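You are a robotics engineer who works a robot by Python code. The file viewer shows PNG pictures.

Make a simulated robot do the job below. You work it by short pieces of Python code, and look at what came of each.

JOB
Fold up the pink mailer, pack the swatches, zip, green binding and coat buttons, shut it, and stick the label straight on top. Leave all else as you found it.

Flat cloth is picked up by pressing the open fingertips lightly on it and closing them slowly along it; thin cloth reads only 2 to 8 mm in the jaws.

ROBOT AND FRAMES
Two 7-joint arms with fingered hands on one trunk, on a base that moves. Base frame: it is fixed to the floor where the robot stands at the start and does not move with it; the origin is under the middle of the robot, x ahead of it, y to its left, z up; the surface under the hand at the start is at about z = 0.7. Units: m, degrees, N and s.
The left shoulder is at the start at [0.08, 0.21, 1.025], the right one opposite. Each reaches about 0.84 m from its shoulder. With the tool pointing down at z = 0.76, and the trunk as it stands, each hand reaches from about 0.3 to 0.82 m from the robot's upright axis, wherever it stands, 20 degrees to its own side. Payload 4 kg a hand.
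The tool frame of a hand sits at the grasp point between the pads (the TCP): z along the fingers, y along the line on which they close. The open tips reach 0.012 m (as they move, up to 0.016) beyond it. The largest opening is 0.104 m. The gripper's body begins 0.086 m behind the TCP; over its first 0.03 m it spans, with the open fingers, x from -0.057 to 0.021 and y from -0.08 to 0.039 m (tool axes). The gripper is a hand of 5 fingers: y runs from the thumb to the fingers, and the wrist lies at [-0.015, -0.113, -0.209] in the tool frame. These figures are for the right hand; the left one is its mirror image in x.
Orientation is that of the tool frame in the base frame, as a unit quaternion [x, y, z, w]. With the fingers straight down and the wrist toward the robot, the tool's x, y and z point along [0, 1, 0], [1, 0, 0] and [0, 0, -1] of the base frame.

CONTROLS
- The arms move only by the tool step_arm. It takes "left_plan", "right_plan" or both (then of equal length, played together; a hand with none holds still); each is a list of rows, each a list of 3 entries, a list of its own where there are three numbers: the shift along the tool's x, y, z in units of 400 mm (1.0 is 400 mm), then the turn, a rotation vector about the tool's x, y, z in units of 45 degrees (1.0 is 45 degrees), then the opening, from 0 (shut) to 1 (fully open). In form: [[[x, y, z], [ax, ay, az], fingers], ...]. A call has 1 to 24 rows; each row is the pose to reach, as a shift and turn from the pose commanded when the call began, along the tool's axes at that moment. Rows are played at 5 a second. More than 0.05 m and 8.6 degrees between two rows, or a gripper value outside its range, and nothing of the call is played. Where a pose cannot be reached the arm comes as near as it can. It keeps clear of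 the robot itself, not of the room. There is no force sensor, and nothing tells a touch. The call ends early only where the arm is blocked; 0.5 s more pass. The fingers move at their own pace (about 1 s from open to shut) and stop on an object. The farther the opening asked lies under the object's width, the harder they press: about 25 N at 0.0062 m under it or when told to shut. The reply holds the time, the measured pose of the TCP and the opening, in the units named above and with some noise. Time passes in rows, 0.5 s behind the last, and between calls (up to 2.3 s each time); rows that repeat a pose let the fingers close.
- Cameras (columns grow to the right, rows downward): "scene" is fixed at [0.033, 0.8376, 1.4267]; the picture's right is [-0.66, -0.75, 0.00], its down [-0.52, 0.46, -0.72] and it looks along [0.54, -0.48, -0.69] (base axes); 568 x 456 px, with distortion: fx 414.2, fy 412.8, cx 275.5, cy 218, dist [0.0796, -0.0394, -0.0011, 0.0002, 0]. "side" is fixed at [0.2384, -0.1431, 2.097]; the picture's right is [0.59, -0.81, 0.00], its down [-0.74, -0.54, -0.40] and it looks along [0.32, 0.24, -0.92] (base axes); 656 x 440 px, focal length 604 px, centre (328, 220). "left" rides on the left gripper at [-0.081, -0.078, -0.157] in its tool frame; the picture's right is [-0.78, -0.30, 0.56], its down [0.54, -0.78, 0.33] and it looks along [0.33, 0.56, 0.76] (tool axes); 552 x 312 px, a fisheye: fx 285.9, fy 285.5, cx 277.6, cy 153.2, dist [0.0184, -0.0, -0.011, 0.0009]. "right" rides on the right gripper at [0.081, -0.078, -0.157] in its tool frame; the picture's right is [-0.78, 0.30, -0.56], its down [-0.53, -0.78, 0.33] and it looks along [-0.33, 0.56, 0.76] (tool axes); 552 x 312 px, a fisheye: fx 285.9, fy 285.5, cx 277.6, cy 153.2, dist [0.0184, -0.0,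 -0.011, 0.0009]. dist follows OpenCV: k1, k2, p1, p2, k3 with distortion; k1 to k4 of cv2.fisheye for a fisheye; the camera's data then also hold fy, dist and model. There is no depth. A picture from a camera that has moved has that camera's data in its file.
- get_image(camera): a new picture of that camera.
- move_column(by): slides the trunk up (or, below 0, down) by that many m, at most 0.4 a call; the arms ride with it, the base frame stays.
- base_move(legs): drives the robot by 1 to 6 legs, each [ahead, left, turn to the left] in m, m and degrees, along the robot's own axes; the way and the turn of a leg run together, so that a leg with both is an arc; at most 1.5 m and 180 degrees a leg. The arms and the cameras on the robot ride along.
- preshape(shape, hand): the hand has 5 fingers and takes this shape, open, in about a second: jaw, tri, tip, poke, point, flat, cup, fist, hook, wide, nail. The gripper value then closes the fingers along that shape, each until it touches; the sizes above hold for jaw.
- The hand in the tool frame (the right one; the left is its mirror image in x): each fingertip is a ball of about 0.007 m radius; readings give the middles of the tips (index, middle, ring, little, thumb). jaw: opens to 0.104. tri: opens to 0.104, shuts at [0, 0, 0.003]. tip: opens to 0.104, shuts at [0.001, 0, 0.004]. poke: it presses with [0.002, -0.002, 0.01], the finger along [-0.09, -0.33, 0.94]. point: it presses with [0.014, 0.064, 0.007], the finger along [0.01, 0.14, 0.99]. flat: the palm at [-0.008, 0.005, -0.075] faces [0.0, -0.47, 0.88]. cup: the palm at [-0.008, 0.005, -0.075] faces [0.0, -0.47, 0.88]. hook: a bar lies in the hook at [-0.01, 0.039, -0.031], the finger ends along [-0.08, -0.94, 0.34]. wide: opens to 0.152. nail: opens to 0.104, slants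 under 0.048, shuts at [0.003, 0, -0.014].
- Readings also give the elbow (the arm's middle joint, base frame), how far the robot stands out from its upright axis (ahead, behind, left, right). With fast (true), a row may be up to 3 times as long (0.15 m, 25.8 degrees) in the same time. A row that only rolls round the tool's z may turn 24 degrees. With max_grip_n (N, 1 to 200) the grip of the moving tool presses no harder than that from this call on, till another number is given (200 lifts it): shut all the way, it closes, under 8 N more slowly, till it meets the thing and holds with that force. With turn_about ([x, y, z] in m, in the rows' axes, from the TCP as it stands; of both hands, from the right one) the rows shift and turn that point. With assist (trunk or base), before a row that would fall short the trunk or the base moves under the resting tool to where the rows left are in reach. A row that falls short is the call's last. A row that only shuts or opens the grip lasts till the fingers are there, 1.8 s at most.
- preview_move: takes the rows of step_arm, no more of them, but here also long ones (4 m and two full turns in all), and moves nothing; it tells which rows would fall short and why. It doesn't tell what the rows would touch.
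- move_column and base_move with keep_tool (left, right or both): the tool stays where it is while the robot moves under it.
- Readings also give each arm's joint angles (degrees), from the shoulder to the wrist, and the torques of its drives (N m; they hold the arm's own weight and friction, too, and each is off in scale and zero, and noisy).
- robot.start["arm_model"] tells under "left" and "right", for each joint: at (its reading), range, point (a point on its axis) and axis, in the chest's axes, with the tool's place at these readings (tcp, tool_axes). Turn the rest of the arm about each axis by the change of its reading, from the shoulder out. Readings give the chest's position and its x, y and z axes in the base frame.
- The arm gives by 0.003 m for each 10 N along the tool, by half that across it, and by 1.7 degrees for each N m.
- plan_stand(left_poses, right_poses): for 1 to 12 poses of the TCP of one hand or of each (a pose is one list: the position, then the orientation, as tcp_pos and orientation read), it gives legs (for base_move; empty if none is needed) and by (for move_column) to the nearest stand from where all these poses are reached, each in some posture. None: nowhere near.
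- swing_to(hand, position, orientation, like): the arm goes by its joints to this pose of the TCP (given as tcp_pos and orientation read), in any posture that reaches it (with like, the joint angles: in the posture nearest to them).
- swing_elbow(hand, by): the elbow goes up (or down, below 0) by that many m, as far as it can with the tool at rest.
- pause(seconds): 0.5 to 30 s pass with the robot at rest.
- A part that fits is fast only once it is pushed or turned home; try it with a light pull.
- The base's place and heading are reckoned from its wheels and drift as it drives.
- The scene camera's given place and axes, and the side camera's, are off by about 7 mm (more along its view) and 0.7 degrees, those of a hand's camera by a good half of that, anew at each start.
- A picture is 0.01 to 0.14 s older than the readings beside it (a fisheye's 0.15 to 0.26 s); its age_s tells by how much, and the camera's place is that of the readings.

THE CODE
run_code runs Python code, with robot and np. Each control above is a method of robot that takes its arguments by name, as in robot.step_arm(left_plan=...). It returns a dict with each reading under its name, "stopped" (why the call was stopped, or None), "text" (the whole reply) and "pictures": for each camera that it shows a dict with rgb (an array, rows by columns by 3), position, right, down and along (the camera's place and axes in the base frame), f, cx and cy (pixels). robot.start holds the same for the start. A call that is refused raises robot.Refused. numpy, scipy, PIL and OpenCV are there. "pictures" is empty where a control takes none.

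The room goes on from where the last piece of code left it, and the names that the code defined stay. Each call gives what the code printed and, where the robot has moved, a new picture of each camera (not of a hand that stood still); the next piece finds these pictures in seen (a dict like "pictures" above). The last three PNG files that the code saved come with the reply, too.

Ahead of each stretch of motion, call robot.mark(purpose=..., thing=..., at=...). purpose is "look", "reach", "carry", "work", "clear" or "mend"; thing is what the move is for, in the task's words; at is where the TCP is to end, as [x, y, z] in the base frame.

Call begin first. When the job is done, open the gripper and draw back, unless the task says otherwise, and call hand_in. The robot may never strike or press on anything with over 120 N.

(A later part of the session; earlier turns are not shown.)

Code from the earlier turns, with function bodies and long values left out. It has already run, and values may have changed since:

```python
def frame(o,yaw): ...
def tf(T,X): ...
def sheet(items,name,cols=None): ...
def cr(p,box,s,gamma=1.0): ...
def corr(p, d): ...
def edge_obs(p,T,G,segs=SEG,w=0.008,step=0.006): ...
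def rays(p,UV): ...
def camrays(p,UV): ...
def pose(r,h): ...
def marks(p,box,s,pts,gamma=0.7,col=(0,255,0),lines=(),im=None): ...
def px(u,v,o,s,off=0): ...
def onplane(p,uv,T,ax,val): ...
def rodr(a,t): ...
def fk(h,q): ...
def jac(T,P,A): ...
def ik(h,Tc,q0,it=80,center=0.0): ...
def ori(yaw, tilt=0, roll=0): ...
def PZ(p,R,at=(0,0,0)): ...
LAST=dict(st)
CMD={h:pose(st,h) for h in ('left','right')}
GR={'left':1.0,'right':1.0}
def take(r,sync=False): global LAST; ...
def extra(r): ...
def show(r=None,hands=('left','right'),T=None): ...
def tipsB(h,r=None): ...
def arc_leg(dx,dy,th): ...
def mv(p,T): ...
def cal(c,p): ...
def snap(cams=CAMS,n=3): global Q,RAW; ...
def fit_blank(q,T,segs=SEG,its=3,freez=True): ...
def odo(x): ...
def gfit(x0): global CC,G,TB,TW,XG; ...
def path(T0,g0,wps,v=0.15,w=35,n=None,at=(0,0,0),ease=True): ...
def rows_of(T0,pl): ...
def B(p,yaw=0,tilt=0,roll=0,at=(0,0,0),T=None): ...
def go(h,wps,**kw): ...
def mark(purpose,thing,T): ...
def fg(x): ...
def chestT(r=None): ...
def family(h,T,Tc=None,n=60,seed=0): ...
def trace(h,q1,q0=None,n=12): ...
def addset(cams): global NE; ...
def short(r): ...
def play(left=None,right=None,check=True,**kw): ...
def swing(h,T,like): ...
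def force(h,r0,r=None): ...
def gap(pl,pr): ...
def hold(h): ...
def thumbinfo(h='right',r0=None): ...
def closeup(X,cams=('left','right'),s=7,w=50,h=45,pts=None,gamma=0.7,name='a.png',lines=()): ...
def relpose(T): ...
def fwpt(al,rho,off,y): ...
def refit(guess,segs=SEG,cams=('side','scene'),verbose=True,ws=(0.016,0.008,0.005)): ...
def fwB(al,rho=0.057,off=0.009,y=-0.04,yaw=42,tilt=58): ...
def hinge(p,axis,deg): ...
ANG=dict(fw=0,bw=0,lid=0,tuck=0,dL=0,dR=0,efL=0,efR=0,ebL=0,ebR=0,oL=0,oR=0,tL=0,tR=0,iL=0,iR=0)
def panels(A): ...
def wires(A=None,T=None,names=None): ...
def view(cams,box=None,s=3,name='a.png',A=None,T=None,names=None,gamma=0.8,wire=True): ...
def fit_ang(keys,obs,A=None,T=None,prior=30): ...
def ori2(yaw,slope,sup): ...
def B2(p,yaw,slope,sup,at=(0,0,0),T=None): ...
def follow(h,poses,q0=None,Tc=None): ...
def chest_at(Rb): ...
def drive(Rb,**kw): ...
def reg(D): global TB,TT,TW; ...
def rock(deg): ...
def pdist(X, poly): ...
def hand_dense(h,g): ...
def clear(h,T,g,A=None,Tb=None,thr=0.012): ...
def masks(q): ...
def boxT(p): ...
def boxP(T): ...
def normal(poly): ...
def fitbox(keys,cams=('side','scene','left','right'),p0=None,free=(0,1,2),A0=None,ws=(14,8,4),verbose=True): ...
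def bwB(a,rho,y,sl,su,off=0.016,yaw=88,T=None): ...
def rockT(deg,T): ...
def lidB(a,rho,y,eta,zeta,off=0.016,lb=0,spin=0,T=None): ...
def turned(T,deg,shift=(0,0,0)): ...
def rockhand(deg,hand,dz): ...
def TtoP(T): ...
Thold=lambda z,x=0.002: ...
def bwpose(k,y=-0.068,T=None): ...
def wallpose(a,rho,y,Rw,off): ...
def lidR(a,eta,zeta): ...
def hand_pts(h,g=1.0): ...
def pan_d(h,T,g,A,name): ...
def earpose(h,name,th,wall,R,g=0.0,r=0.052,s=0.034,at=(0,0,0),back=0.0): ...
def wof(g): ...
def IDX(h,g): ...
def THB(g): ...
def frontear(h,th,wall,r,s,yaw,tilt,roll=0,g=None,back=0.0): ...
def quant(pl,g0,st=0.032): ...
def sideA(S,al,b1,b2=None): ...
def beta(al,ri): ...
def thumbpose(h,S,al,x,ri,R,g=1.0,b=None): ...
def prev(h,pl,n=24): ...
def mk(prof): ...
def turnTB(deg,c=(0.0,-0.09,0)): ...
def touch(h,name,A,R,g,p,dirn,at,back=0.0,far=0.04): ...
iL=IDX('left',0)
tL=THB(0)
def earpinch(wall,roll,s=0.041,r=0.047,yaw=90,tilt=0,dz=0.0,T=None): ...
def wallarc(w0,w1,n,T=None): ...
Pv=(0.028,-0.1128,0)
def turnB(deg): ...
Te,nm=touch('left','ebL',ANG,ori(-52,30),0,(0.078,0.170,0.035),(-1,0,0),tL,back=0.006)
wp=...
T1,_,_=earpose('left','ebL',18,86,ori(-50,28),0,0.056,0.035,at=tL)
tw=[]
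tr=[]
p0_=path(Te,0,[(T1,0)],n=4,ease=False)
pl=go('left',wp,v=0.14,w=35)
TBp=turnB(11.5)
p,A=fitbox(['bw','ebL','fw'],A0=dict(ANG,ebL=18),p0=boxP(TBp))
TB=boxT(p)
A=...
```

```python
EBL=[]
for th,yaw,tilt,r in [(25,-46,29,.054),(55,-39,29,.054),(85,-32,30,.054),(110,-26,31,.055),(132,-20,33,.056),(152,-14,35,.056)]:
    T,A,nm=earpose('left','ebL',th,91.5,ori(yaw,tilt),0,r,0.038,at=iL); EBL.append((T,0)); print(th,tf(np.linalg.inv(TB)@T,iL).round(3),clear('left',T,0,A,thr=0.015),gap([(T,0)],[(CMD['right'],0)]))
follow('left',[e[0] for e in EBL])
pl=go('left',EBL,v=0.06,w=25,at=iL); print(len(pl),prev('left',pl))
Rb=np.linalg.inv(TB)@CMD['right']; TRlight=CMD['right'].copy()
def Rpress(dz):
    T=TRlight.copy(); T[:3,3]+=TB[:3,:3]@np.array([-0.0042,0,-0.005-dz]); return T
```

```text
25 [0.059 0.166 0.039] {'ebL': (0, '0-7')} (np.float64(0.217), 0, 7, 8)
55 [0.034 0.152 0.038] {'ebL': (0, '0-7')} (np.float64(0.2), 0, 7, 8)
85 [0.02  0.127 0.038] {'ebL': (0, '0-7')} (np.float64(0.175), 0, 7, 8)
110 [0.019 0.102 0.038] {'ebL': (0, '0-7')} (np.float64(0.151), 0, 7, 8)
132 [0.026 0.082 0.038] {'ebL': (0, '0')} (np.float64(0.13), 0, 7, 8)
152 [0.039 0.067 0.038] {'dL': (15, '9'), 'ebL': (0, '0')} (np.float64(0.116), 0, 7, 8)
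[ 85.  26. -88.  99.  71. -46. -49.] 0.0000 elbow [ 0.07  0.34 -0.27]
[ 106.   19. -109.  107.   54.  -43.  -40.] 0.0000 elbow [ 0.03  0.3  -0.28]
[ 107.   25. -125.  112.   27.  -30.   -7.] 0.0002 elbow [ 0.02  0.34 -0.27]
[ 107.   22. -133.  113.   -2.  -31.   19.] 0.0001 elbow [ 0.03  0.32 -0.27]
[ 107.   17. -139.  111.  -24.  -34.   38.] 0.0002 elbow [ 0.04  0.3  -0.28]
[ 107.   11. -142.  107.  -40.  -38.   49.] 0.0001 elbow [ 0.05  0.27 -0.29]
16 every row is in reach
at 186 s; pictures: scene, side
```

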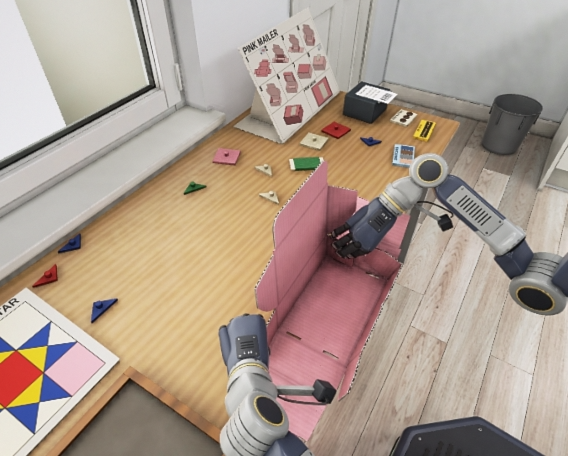

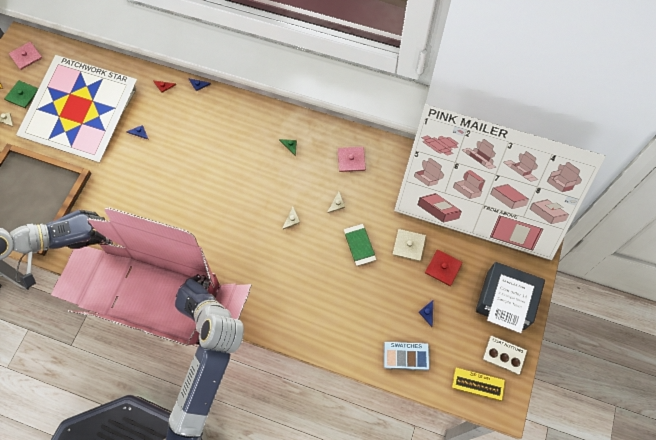

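```python
r2=LAST
mark('work','left rear ear of the pink mailer',EBL[-1][0])
pr=go('right',[(Rpress(0.005),0)],n=3); k=9
play(left=[(CMD['left'],0)]*2+pl[:k],right=pr); show(); print(force('right',r2))
snap(); p,A=fitbox(['bw','ebL','fw'],A0=dict(ANG,ebL=90)); print(boxP(TB))
view(['side','scene'],s=2.6,name='a.png',A=A,T=boxT(p)); view(['right'],box=[(0,0,552,312)],s=2,name='b.png',A=A,T=boxT(p))
```

```text
t 188.6 stopped None ["left joints allow a turn about the tool's z of: [30.0, 0.0]", "right joints allow a turn about the tool's z of: [360.0, -210.0]"]
  left tcp [0.0164 0.1355 0.0371] err mm [-0.5 -0.1  0.2] deg 0.2 w 0.0002 q [ 106   25 -124  112   26  -30   -6] tau [0.  1.8 1.9 7.4 0.1 1.4 0.1]
  right tcp [ 0.0272 -0.1056  0.043 ] err mm [ 1.  -0.7  6. ] deg 0.5 w 0.0 q [  20   18  -17   98   46  -87 -100] tau [-0.3  3.8  0.4  1.7 -0.3 -0.3  0.3]
[ 0.4  1.1 -9.1]
pose [-0.1678 -0.0363  5.9689  0.      0.      0.    ] {'bw': (90.8, 18), 'ebL': (71.1, 10), 'fw': (73.8, 20)} n {'side': 132, 'scene': 142, 'left': 56, 'right': 62} med 0.56
[-0.1598 -0.0322  2.0007  0.      0.      0.    ]
at 190 s; pictures: scene, right, left, side, a.png, b.png
```

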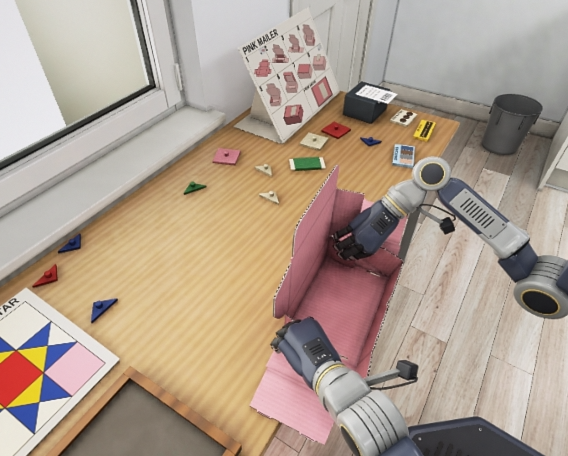

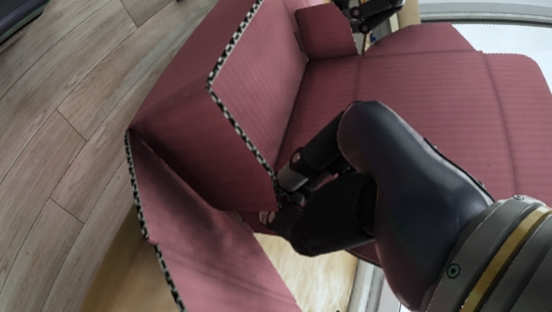

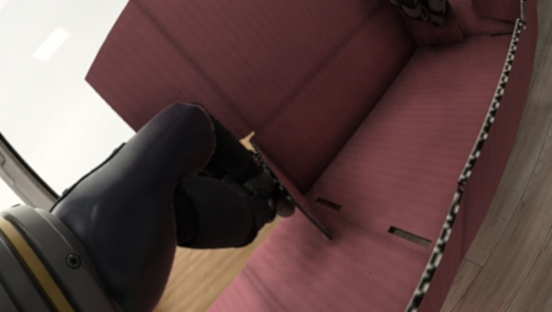

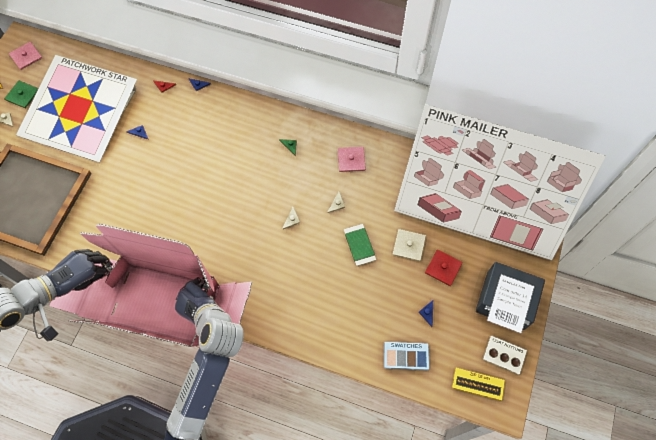

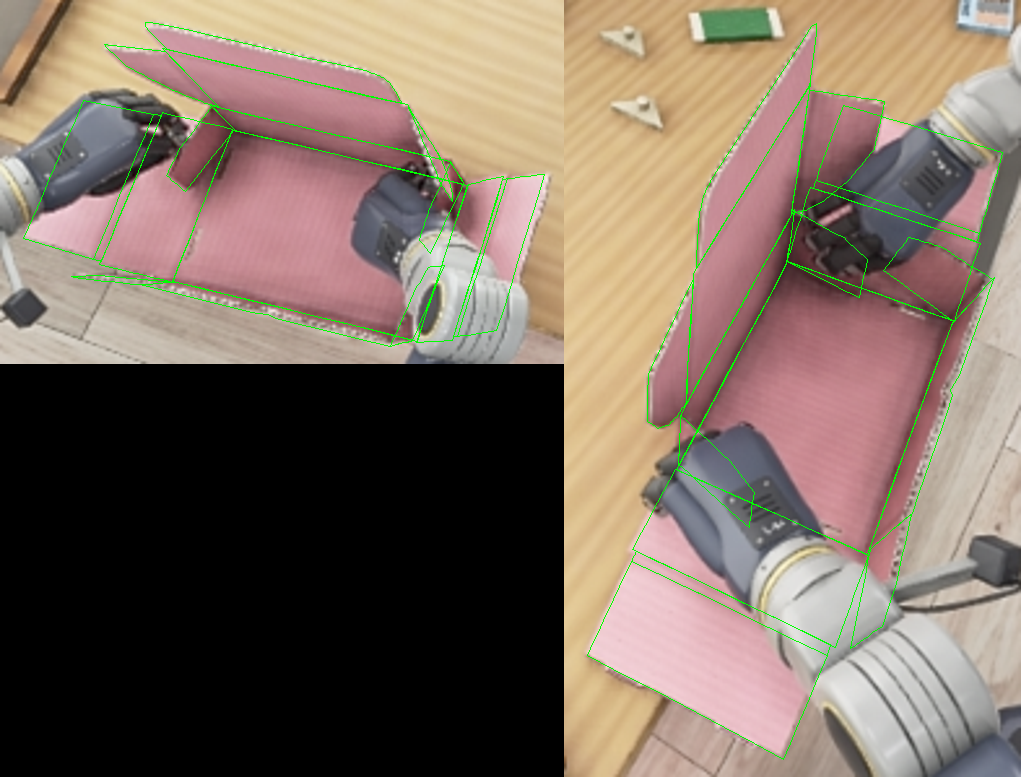

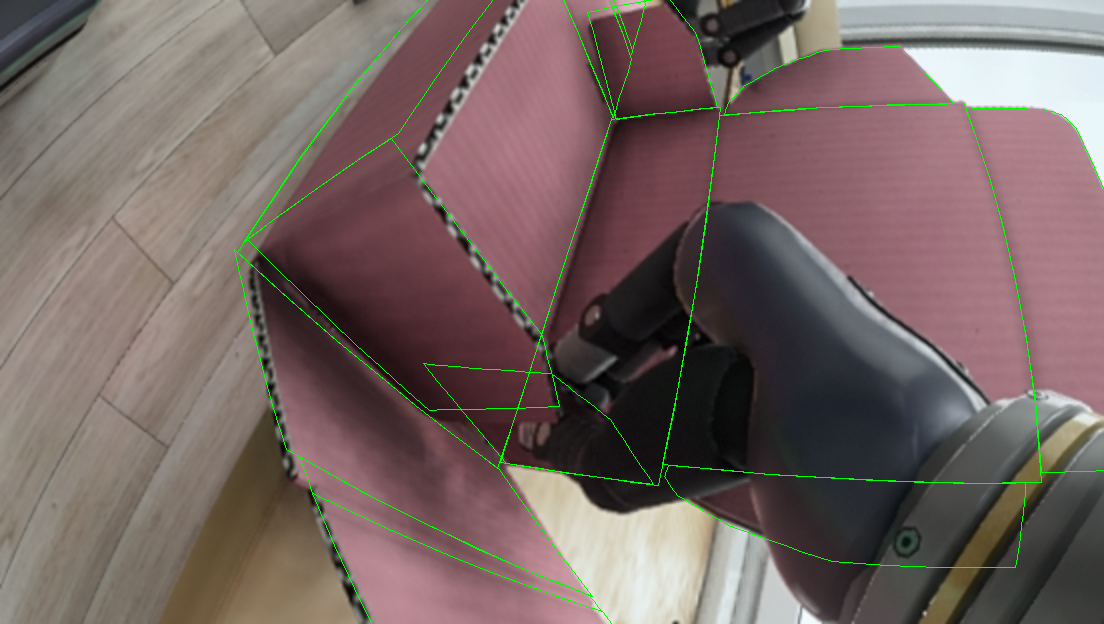

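```python
TB=boxT(p); ANG.update(bw=91.2,fw=74,ebL=71,ebR=104)
EBL=[]
for th,yaw,tilt,r in [(90,-34,30,.052),(112,-29,31,.054),(133,-23,33,.056),(153,-17,35,.059)]:
    T,A,nm=earpose('left','ebL',th,91.2,ori(yaw,tilt),0,r,0.038,at=iL); EBL.append((T,0)); print(th,tf(np.linalg.inv(TB)@T,iL).round(3),clear('left',T,0,A,thr=0.015))
pl=go('left',EBL,v=0.05,w=25,at=iL); print(len(pl))
Tr=CMD['right'].copy(); Tr[2,3]-=0.003
play(left=pl,right=go('right',[(Tr,0)],n=2)); show(); print(force('right',r2))
snap(); p,A=fitbox(['bw','ebL','fw'],A0=dict(ANG,ebL=145)); print(boxP(TB))
view(['side','scene'],s=2.6,name='a.png',A=A,T=boxT(p)); view(['left'],box=[(0,0,552,312)],s=2,name='b.png',A=A,T=boxT(p))
```

```text
90 [0.021 0.122 0.038] {'ebL': (0, '0-7')}
112 [0.02  0.101 0.038] {'ebL': (0, '0')}
133 [0.027 0.081 0.038] {'ebL': (0, '0')}
153 [0.039 0.064 0.038] {'bw': (15, '2-9'), 'lid': (15, '2-9'), 'dL': (13, '9'), 'ebL': (0, '0')}
10
t 194.5 stopped None ["left joints allow a turn about the tool's z of: [110.0, -160.0]", "right joints allow a turn about the tool's z of: [130.0, -210.0]"]
  left tcp [0.033  0.0718 0.0368] err mm [-0.6 -0.3 -0.1] deg 0.4 w 0.0002 q [ 102   13 -142  108  -45  -43   57] tau [-0.3 -2.   1.5  7.  -0.8  1.   0. ]
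  right tcp [ 0.0288 -0.1027  0.0414] err mm [1.5 0.6 7.4] deg 0.8 w 0.0 q [  20   18  -17   98   46  -87 -100] tau [-0.7  2.2 -0.2 -0.1 -0.5 -1.   0.2]
[ -0.5   2.1 -13.1]
pose [-0.1724 -0.0411  8.733   0.      0.      0.    ] {'bw': (91.0, 20), 'ebL': (134.6, 7), 'fw': (72.8, 25)} n {'side': 143, 'scene': 147, 'left': 46, 'right': 53} med 0.58
[-0.1678 -0.0363  5.9689  0.      0.      0.    ]
at 196 s; pictures: scene, left, side, a.png, b.png
```

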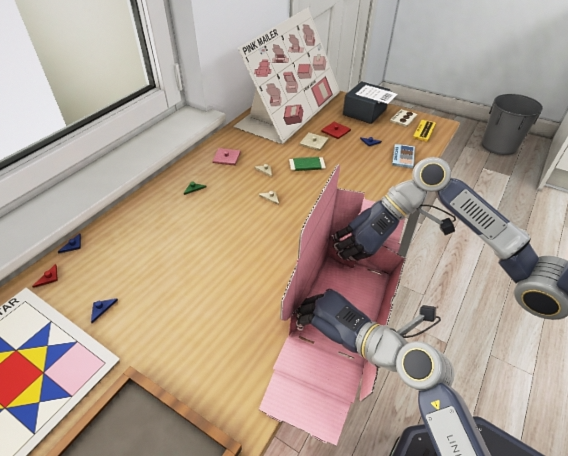

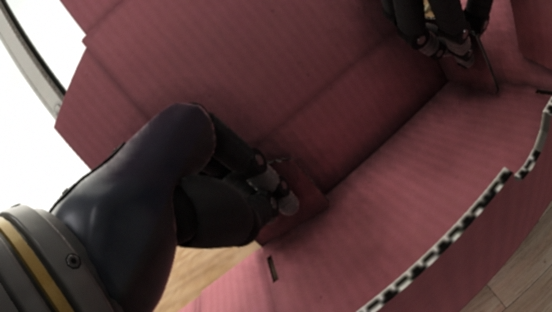

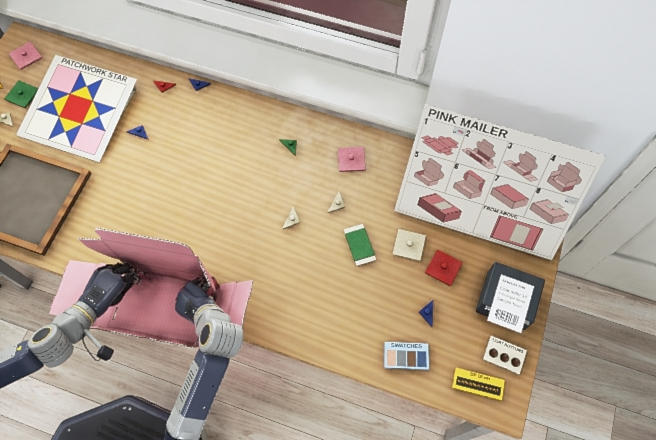

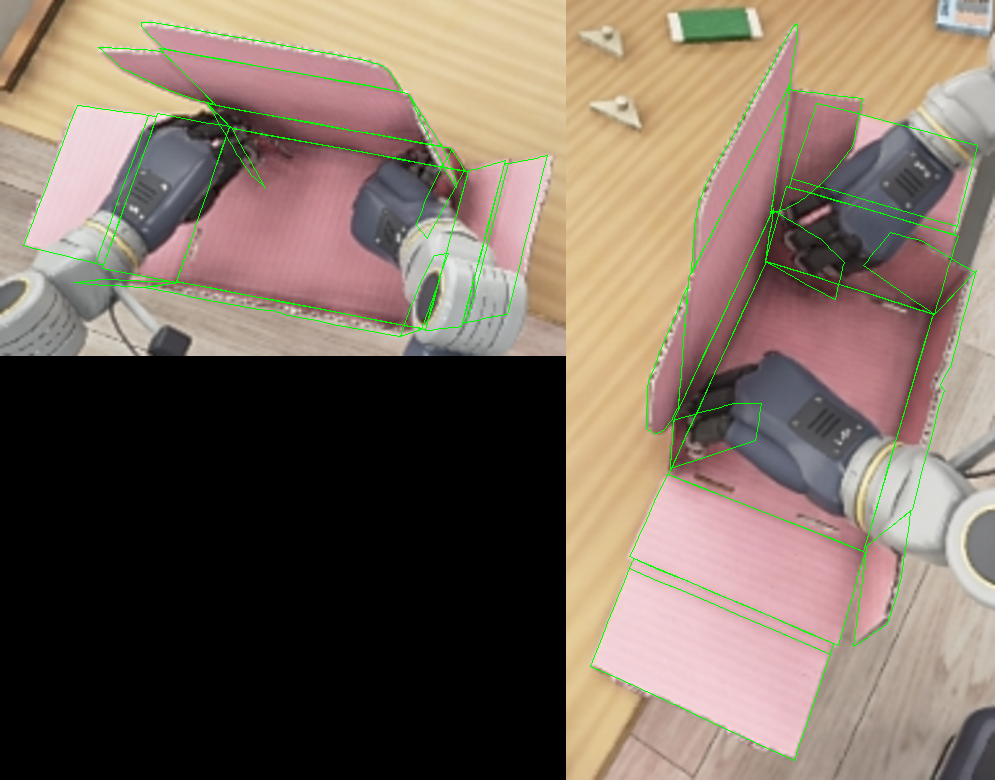

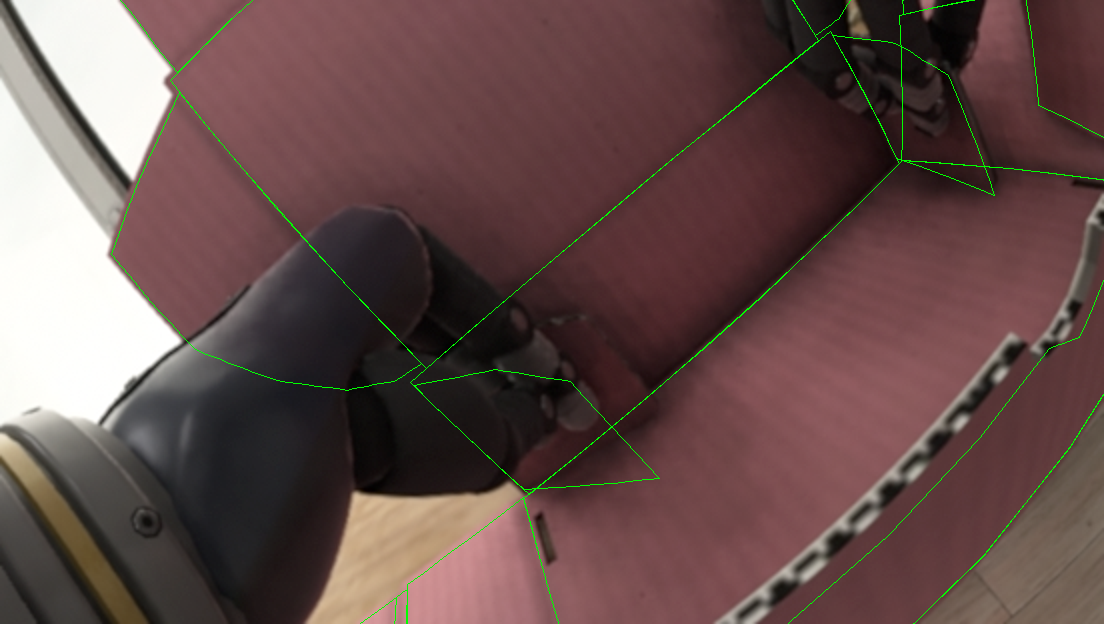

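```python
TB=boxT(p); ANG.update(bw=91,fw=73,ebL=86,ebR=108,efL=-8)
rel=[]
for th,yaw,tilt,r in [(140,-22,33,.057),(115,-28,30,.055),(92,-33,26,.054)]:
    T,A,nm=earpose('left','ebL',th,91,ori(yaw,tilt),0,r,0.04,at=iL); rel.append((T,0))
T0,g0,_=frontear('left',-8,73,.047,.043,-40,8,g=0.5,back=0.028)
t0=tf(np.linalg.inv(TB)@T0,IDX('left',0.5)); print(t0, clear('left',T0,0.5))
wp=[(B((-0.005,0.15,0.06),-37,20,at=iL),0.05),(B((-0.07,0.16,0.098),-40,12,at=IDX('left',0.15)),0.15),(B(t0+[0.0,0,0.045],-40,8,at=IDX('left',0.4)),0.4),(T0,0.5)]
p1=go('left',rel,v=0.07,w=30,at=iL); p2=path(rel[-1][0],0,wp,v=0.12,w=35)
for T,g in p2: print(tf(np.linalg.inv(TB)@T,IDX('left',g)).round(3),round(g,2),clear('left',T,g,thr=0.010))
spec=[(20,80,.047,.042,-32,9,0.5),(50,86,.047,.043,-20,10,0.5),(80,87,.048,.044,-4,10,0.55),(102,86,.052,.045,6,9,None),(120,86,.056,.046,7,8,None),(138,86,.056,.046,7,6,None),(154,86,.056,.046,7,5,None)]
WL=[]
for th,wall,r,s,yaw,tilt,g in spec:
    T,g,A=frontear('left',th,wall,r,s,yaw,tilt,g=g); WL.append((T,g)); print(th,round(g,2),clear('left',T,g,A,thr=0.004),gap([(T,g)],[(CMD['right'],0)]))
p3=path(T0,0.5,WL,v=0.05,w=25,at=IDX('left',0.45))
print(prev('left',p1+p2)); print(prev('left',p1+p2+p3)); follow('left',[r[0] for r in rel]+[w[0] for w in wp]+[w[0] for w in WL])
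```

```text
[-0.1276  0.1543  0.0298] {'efL': (-7, '2-9')}
[0.013 0.133 0.048] 0.02 {'ebL': (6, '0-7')}
[0.005 0.143 0.055] 0.04 {}
[-0.007  0.15   0.064] 0.06 {}
[-0.021  0.154  0.075] 0.08 {}
[-0.039  0.157  0.087] 0.11 {}
[-0.058  0.159  0.096] 0.13 {}
[-0.077  0.16   0.098] 0.18 {}
[-0.099  0.158  0.093] 0.25 {}
[-0.118  0.156  0.085] 0.33 {}
[-0.127  0.154  0.076] 0.39 {}
[-0.129  0.154  0.064] 0.43 {'efL': (8, '2')}
[-0.129  0.154  0.048] 0.47 {'efL': (-1, '2')}
[-0.128  0.154  0.03 ] 0.5 {'efL': (-7, '2-9')}
20 0.5 {'efL': (-9, '1-8')} (np.float64(0.22), 0, 7, 10)
50 0.5 {'efL': (0, '0-7')} (np.float64(0.204), 0, 7, 10)
80 0.55 {'efL': (-1, '0-7')} (np.float64(0.18), 0, 15, 15)
102 0.45 {'fw': (-1, '4'), 'efL': (-1, '0-7')} (np.float64(0.137), 0, 15, 15)
120 0.45 {'fw': (-1, '4'), 'efL': (-1, '0-7')} (np.float64(0.119), 0, 15, 15)
138 0.36 {'fw': (-1, '4'), 'efL': (0, '0')} (np.float64(0.109), 0, 15, 15)
154 0.25 {'fw': (-1, '4'), 'efL': (0, '0')} (np.float64(0.102), 0, 15, 15)
left hand would fall short: row 14, 15, 16, 17, 18, 19 (row 14: the arm would meet the robot's body; short by 0.012 m and 1.0 degrees; another posture of the arm reaches the last pose; with assist the robot looks for a place from which the rows are in reach)
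left hand would fall short: row 9, 10, 11, 12, 13 (row 9: the arm would meet the robot's body; short by 0.034 m and 2.0 degrees; another posture of the arm reaches the last pose; with assist the robot looks for a place from which the rows are in reach)
[ 102.   17. -143.  112.  -39.  -44.   54.] 0.0000 elbow [ 0.05  0.31 -0.28]
[ 101.   25. -138.  116.  -24.  -40.   44.] 0.0001 elbow [ 0.04  0.35 -0.26]
[  95.   33. -129.  119.   -5.  -39.   35.] 0.0000 elbow [ 0.05  0.38 -0.24]
[  91.   45. -123.  126.   11.  -44.   31.] 0.0000 elbow [ 0.06  0.43 -0.2 ]
[  91.   52. -121.  141.   20.  -60.   32.] 0.0000 elbow [ 0.06  0.45 -0.17]
[ 100.   52. -147.  147.   -1.  -62.   39.] 0.0001 elbow [ 0.02  0.45 -0.17]
[  83.   64. -147.  140.  -17.  -56.   69.] 0.0511 elbow [ 0.1   0.48 -0.12]
[  79.   62. -139.  137.   -7.  -61.   68.] 0.0000 elbow [ 0.12  0.48 -0.13]
[  74.   48. -133.  134.  -11.  -77.   70.] 0.0000 elbow [ 0.13  0.44 -0.19]
[  61.   27. -122.  127.  -22.  -97.   69.] 0.0001 elbow [ 0.13  0.35 -0.26]
[ 39.   4. -90. 119. -39. -98.  58.] 0.0001 elbow [ 0.08  0.24 -0.3 ]
[  17.   14.  -75.  116.  -31. -106.   66.] 0.0001 elbow [ 0.14  0.25 -0.29]
[  10.   19.  -71.  114.  -26. -110.   70.] 0.0000 elbow [ 0.17  0.24 -0.28]
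[   6.   21.  -69.  112.  -24. -112.   72.] 0.0000 elbow [ 0.18  0.24 -0.28]
at 198 s; pictures: scene, side
```

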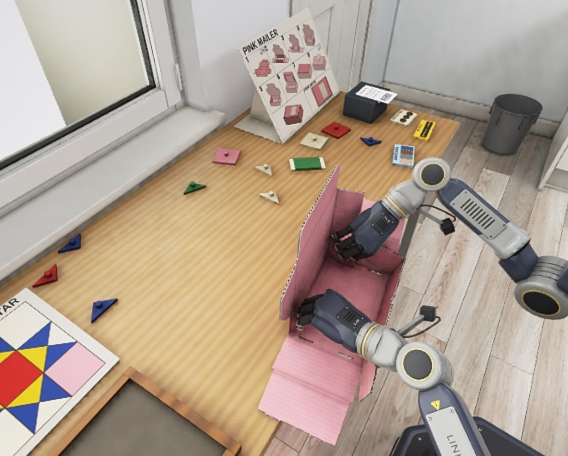

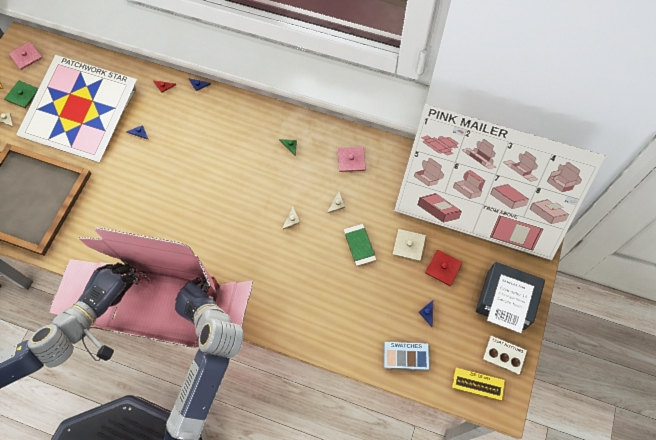

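```python
TBnow=TB.copy(); Pv=tuple(tf(np.linalg.inv(TB),CMD['right'][:3,3])*[1,1,0]); print(Pv)
def plan_efL(y0=-25,t0_=12):
    rel=[]
    for th,yaw,tilt,r in [(115,-24,30,.055),(92,-28,26,.054)]:
        T,A,nm=earpose('left','ebL',th,90,ori(yaw,tilt),0,r,0.04,at=iL); rel.append((T,0))
    T0,nm=touch('left','efL',ANG,ori(y0,t0_),0.5,(-0.095,0.158,0.034),(1,0,0),IDX('left',0.5),back=0.007,far=0.05)
    t0=tf(np.linalg.inv(TB)@T0,IDX('left',0.5))
    wp=[(B((-0.005,0.15,0.06),-28,20,at=iL),0.05),(B((-0.07,0.16,0.096),y0,t0_+3,at=IDX('left',0.15)),0.15),(B(t0+[0.0,0,0.045],y0,t0_,at=IDX('left',0.4)),0.4),(T0,0.5)]
    p1=go('left',rel,v=0.07,w=30,at=iL); p2=path(rel[-1][0],0,wp,v=0.12,w=35)
    spec=[(20,80,.047,.042,y0+6,t0_,0.5),(50,86,.047,.043,y0/2,11,0.5),(80,87,.048,.044,-1,10,0.55),(102,86,.052,.045,6,9,None),(120,86,.056,.046,7,8,None),(138,86,.056,.046,7,6,None),(154,86,.056,.046,7,5,None)]
    WL=[frontear('left',th,wall,r,s,yaw,tilt,g=g)[:2] for th,wall,r,s,yaw,tilt,g in spec]
    return p1,p2,T0,WL,t0
for d in (-8,-10):
    TB=TBnow; TB=turnB(d); print(boxP(TB))
    for y0,tl in [(-25,12),(-25,4),(-12,8)]:
        p1,p2,T0,WL,t0=plan_efL(y0,tl); p3=path(T0,0.5,WL,v=0.05,w=25,at=IDX('left',0.45)); print(d,y0,tl,t0.round(3),prev('left',p1+p2+p3))
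TB=TBnow
```

```text
(np.float64(0.027554663631403797), np.float64(-0.10035757480283773), np.float64(0.0))
[-0.1588 -0.0361  0.733   0.      0.      0.    ]
-8 -25 12 [-0.126  0.158  0.034] left hand would fall short: row 9, 11, 12 (row 9: the arm would meet the robot's body; short by 0.005 m and 0.0 degrees; another posture of the arm reaches the last pose; with assist the robot looks for a place from which the rows are in reach)
-8 -25 4 [-0.132  0.158  0.034] left hand would fall short: row 9, 10 (row 9: the arm would meet the robot's body; short by 0.014 m and 1.0 degrees; another posture of the arm reaches the last pose; with assist the robot looks for a place from which the rows are in reach)
-8 -12 8 [-0.124  0.158  0.034] left hand would fall short: row 9 (row 9: the arm would meet the robot's body; short by 0.006 m and 0.0 degrees; another posture of the arm reaches the last pose; with assist the robot looks for a place from which the rows are in reach)
[-0.1553 -0.0352 -1.267   0.      0.      0.    ]
-10 -25 12 [-0.126  0.158  0.034] left hand would fall short: row 11 (row 11: joint 3 at its end (1 is at the shoulder); short by 0.005 m and 0.0 degrees; another posture of the arm reaches the last pose; with assist the robot looks for a place from which the rows are in reach)
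-10 -25 4 [-0.132  0.158  0.034] every row is in reach
-10 -12 8 [-0.124  0.158  0.034] every row is in reach
at 198 s; pictures: scene, side
```

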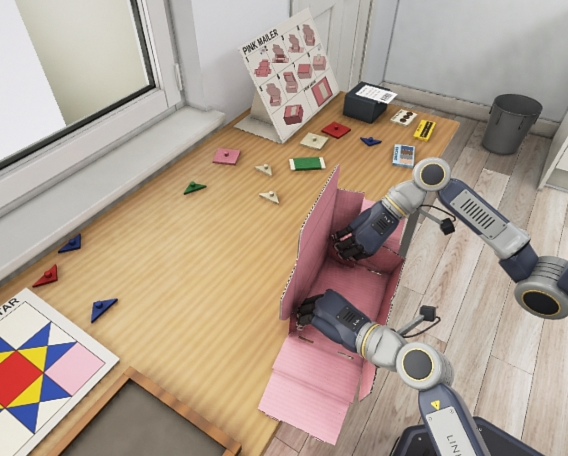

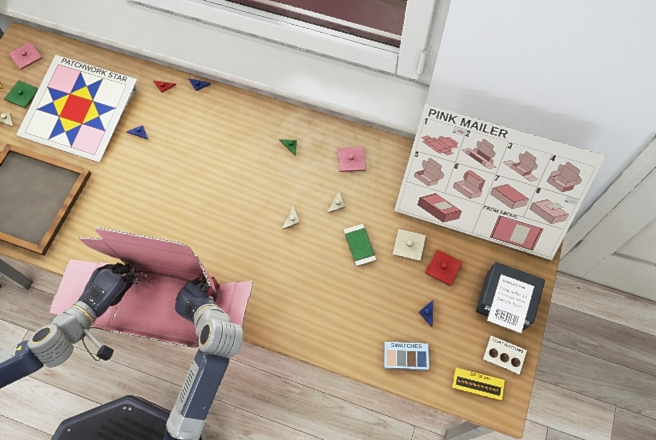

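```python
TL=CMD['left'].copy(); TL[:3,3]+=TB[:3,:3]@np.array([0.014,0.002,0])
mark('work','pink mailer, swung back onto the table',TL)
pr=go('right',[(TRlight,0)],n=3); pl=go('left',[(TL,0)],n=4)
play(left=[(CMD['left'],0)]+pl,right=pr); show(); print(force('right',r2))
snap(); p,A=fitbox(['bw','fw'],A0=dict(ANG,ebL=140,bw=86),p0=boxP(turnB(-8))); print(boxP(TB))
view(['side','scene'],s=2.6,name='a.png',A=A,T=boxT(p)); view(['left'],box=[(0,0,552,312)],s=2,name='b.png',A=A,T=boxT(p))
```

```text
t 199.9 stopped None ["left joints allow a turn about the tool's z of: [110.0, -150.0]", "right joints allow a turn about the tool's z of: [360.0, -210.0]"]
  left tcp [0.0553 0.0758 0.0365] err mm [-0.9 -0.6 -0.4] deg 0.2 w 0.0002 q [  94   13 -132  107  -42  -42   55] tau [-0.2 -1.2  1.2  7.  -0.9  0.9  0.1]
  right tcp [ 0.0311 -0.1016  0.0463] err mm [-0.6 -0.7 -0.7] deg 0.2 w 0.0 q [ 20  19 -17  98  46 -88 -98] tau [-0.5  8.4  1.   5.   0.8  0.5  0. ]
[-0.1  0.8  1.7]
pose [-0.1612 -0.0328  2.7797  0.      0.      0.    ] {'bw': (87.5, 23), 'fw': (70.7, 46)} n {'side': 177, 'scene': 171, 'left': 38, 'right': 71} med 0.7
[-0.1724 -0.0411  8.733   0.      0.      0.    ]
at 200 s; pictures: scene, right, left, side, a.png, b.png
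```

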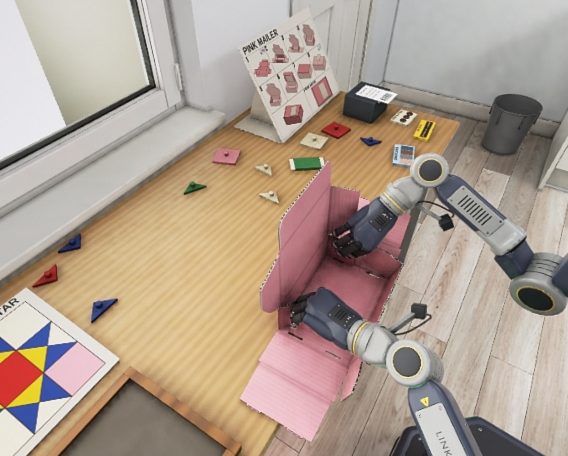

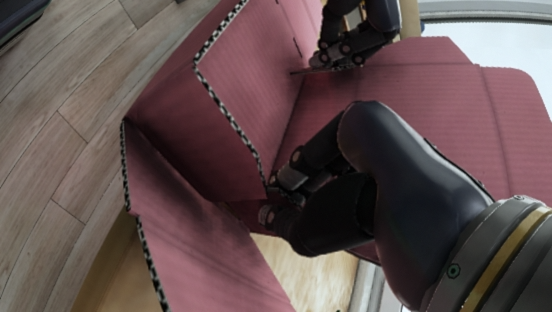

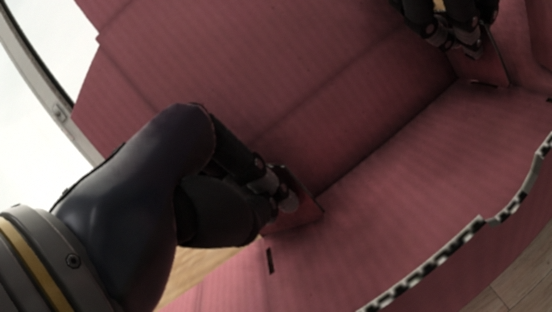

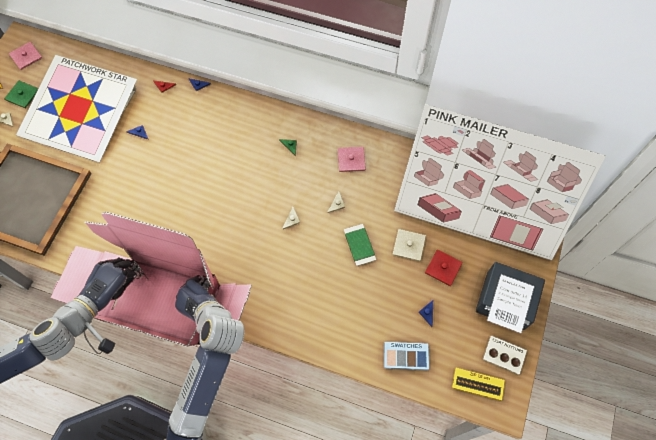

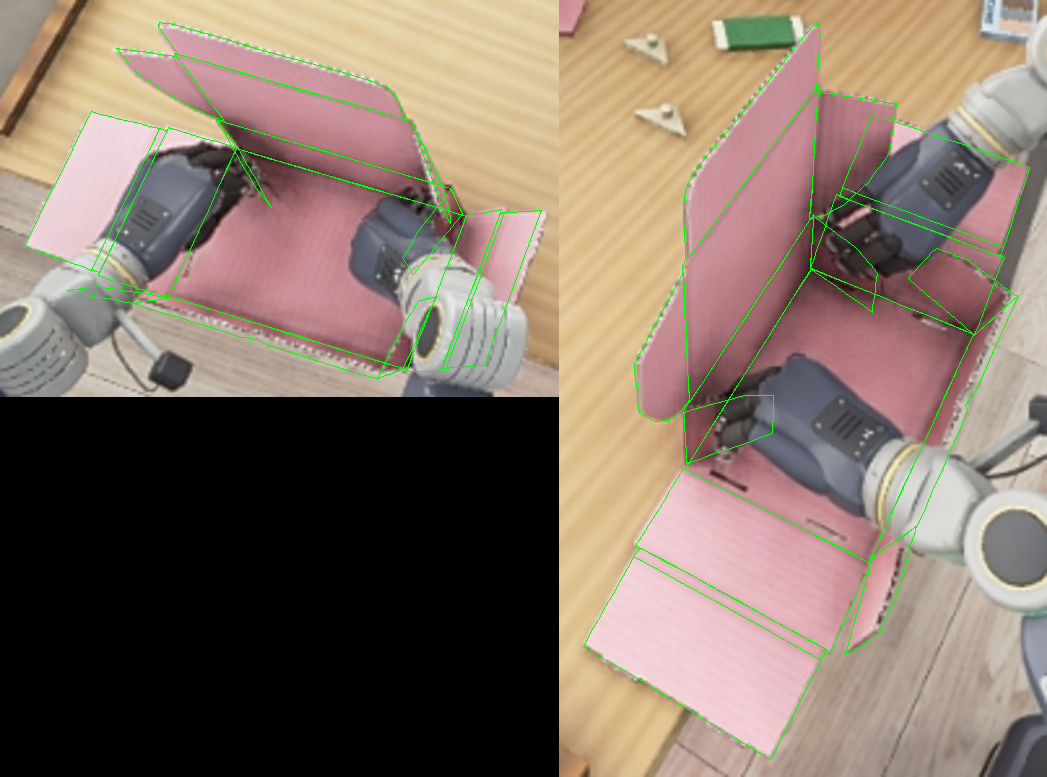

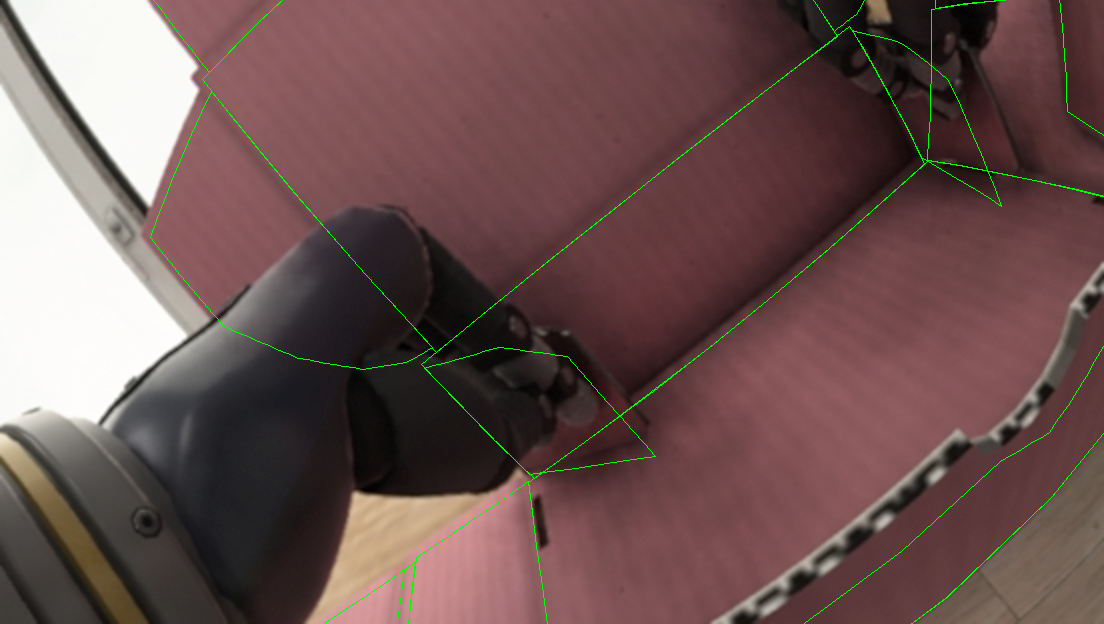

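```python
TB=boxT(p)
print(fit_ang(['fw'],[('left','fw',4,5,np.array([400,280.])),('left','fw',4,5,np.array([460,234.]))],dict(ANG,fw=78)))
TL=CMD['left'].copy(); TL[:3,3]+=TB[:3,:3]@np.array([0.014,0.0,0])
play(left=go('left',[(TL,0)],n=3)); show()
snap(); p,A=fitbox(['bw'],A0=dict(ANG,ebL=155,bw=87,fw=78,ebR=95),p0=boxP(turnB(-4))); print(boxP(TB))
view(['side','scene'],s=2.6,name='a.png',A=A,T=boxT(p))
```

```text
{'fw': np.float64(75.6)} [ 1. -1.]
{'fw': np.float64(75.57496308120038)}
t 201.0 stopped None ["left joints allow a turn about the tool's z of: [110.0, -140.0]"]
  left tcp [0.0498 0.0735 0.0362] err mm [-0.7 -0.6 -0.7] deg 0.2 w 0.0002 q [  87   11 -123  105  -40  -40   53] tau [ 0.1 -0.2  1.   7.2 -0.9  0.9  0.1]
  right tcp [ 0.0298 -0.1056  0.0461] err mm [-0.6 -0.8 -0.9] deg 0.2 w 0.0 q [ 20  19 -17  98  46 -88 -98] tau [-0.5  8.4  1.   5.   0.8  0.4  0. ]
pose [-0.1543 -0.028  -0.7972  0.      0.      0.    ] {'bw': (87.2, 23)} n {'side': 154, 'scene': 142, 'left': 40, 'right': 59} med 0.71
[-0.1612 -0.0328  2.7797  0.      0.      0.    ]
at 201 s; pictures: scene, left, side, a.png
```

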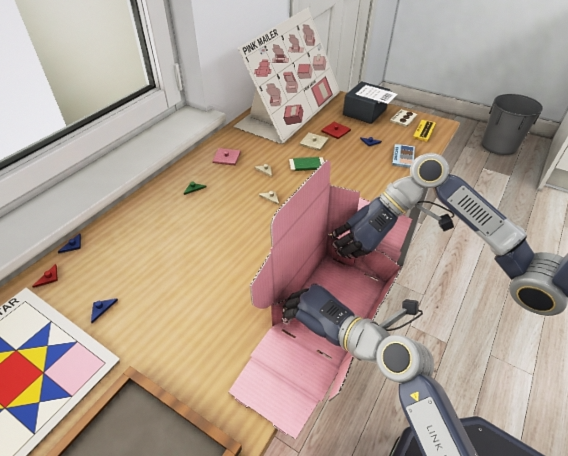

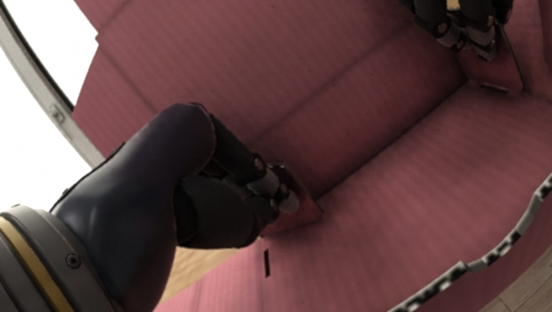

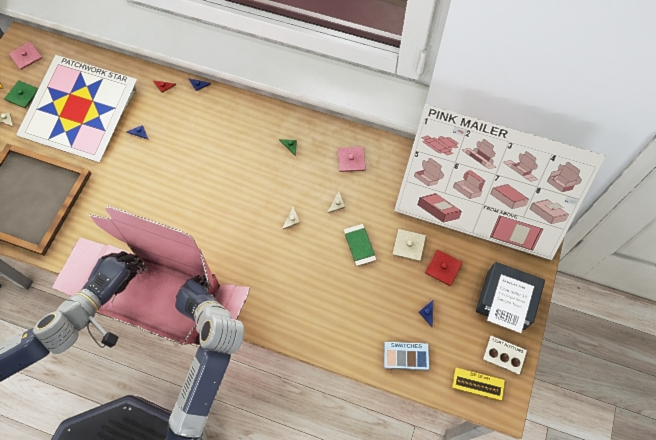

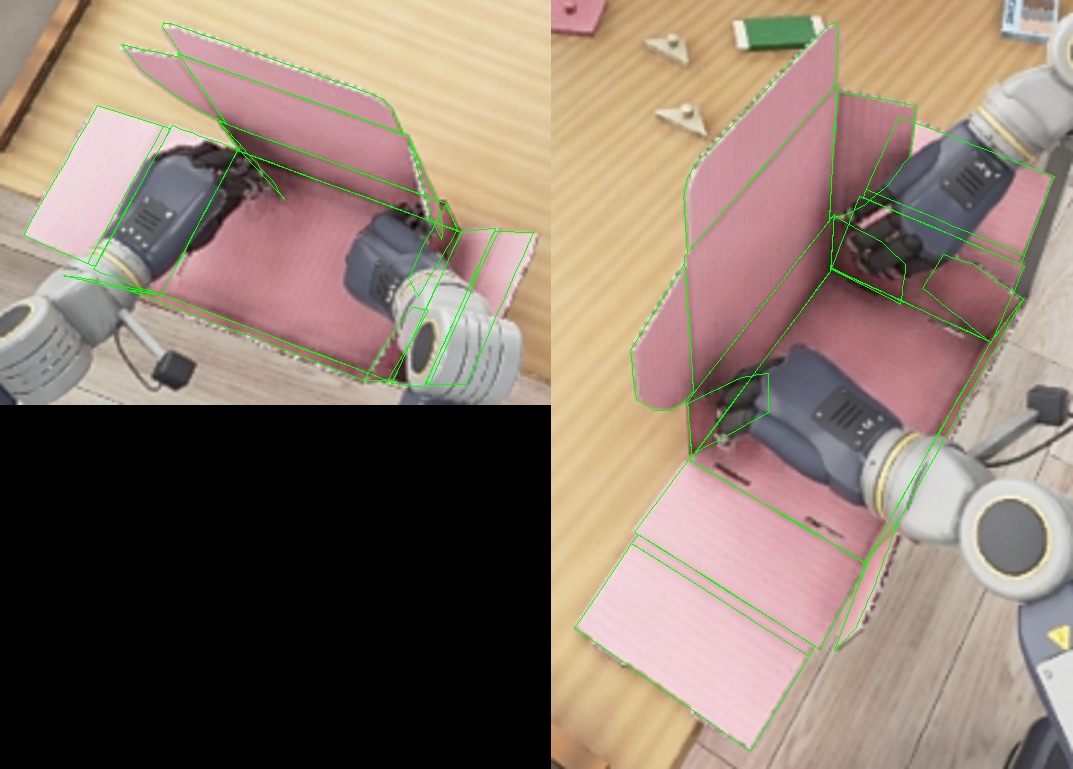

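```python
TB=boxT(p); ANG.update(bw=88,fw=75,ebL=86,ebR=98)
ok=None
for y0,tl in [(-12,8),(-20,6),(-25,4),(-8,6),(-15,2)]:
    p1,p2,T0,WL,t0=plan_efL(y0,tl); p3=path(T0,0.5,WL,v=0.05,w=25,at=IDX('left',0.45)); t=prev('left',p1+p2); t2=prev('left',p1+p2+p3); print(y0,tl,t0.round(3),t,'|',t2)
    if 'every' in t and 'every' in t2: ok=(y0,tl); break
if ok:
    print([clear('left',T,g,thr=0.003) for T,g in p2])
    mark('clear','left rear ear of the pink mailer',p1[-1][0]); play(left=p1)
    mark('reach','left front ear of the pink mailer',T0); pr=go('right',[(Rpress(0.0075),0)],n=4)
    play(left=quant(p2,0),right=[(CMD['right'],0)]*(len(p2)-4)+pr); show(); print(force('right',r2))
    snap(); p,A=fitbox(['bw','ebL'],A0=dict(ANG,bw=91)); print(boxP(TB))
    view(['side','scene'],s=2.6,name='a.png',A=A,T=boxT(p)); view(['left'],box=[(0,0,552,312)],s=2,name='b.png',A=A,T=boxT(p))
```

```text
-12 8 [-0.123  0.158  0.034] left hand would fall short: row 16 (row 16: the arm would meet the robot's body; short by 0.015 m and 1.0 degrees; another posture of the arm reaches the last pose; with assist the robot looks for a place from which the rows are in reach) | left hand would fall short: row 10 (row 10: the arm would meet the robot's body; short by 0.014 m and 1.0 degrees; another posture of the arm reaches the last pose; with assist the robot looks for a place from which the rows are in reach)
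-20 6 [-0.127  0.158  0.034] left hand would fall short: row 16 (row 16: the arm would meet the robot's body; short by 0.01 m and 1.0 degrees; another posture of the arm reaches the last pose; with assist the robot looks for a place from which the rows are in reach) | every row is in reach
-25 4 [-0.13   0.158  0.034] every row is in reach | every row is in reach
[{}, {}, {}, {}, {}, {}, {}, {}, {}, {}, {}, {}, {}]
t 206.9 stopped None ["left joints allow a turn about the tool's z of: [40.0, -60.0]", "right joints allow a turn about the tool's z of: [130.0, -210.0]"]
  left tcp [-0.1568  0.1774  0.0348] err mm [ 0.8 -0.1  0.1] deg 0.2 w 0.051 q [  92   61 -137  138    6  -56   50] tau [-0.3  5.8  2.7  5.9 -0.7  0.6  0.1]
  right tcp [ 0.0259 -0.1067  0.0426] err mm [0.1 0.9 8.1] deg 0.9 w 0.0 q [  20   18  -17   98   46  -87 -100] tau [-0.1  3.3  0.4  0.6 -0.6 -0.9  0.3]
[ -1.2   0.2 -10.8]
pose [-0.1543 -0.0261 -0.586   0.      0.      0.    ] {'bw': (91.0, 28), 'ebL': (91.9, 18)} n {'side': 134, 'scene': 143, 'left': 73, 'right': 72} med 0.43
[-0.1543 -0.028  -0.7972  0.      0.      0.    ]
at 207 s; pictures: scene, right, left, side, a.png, b.png
```

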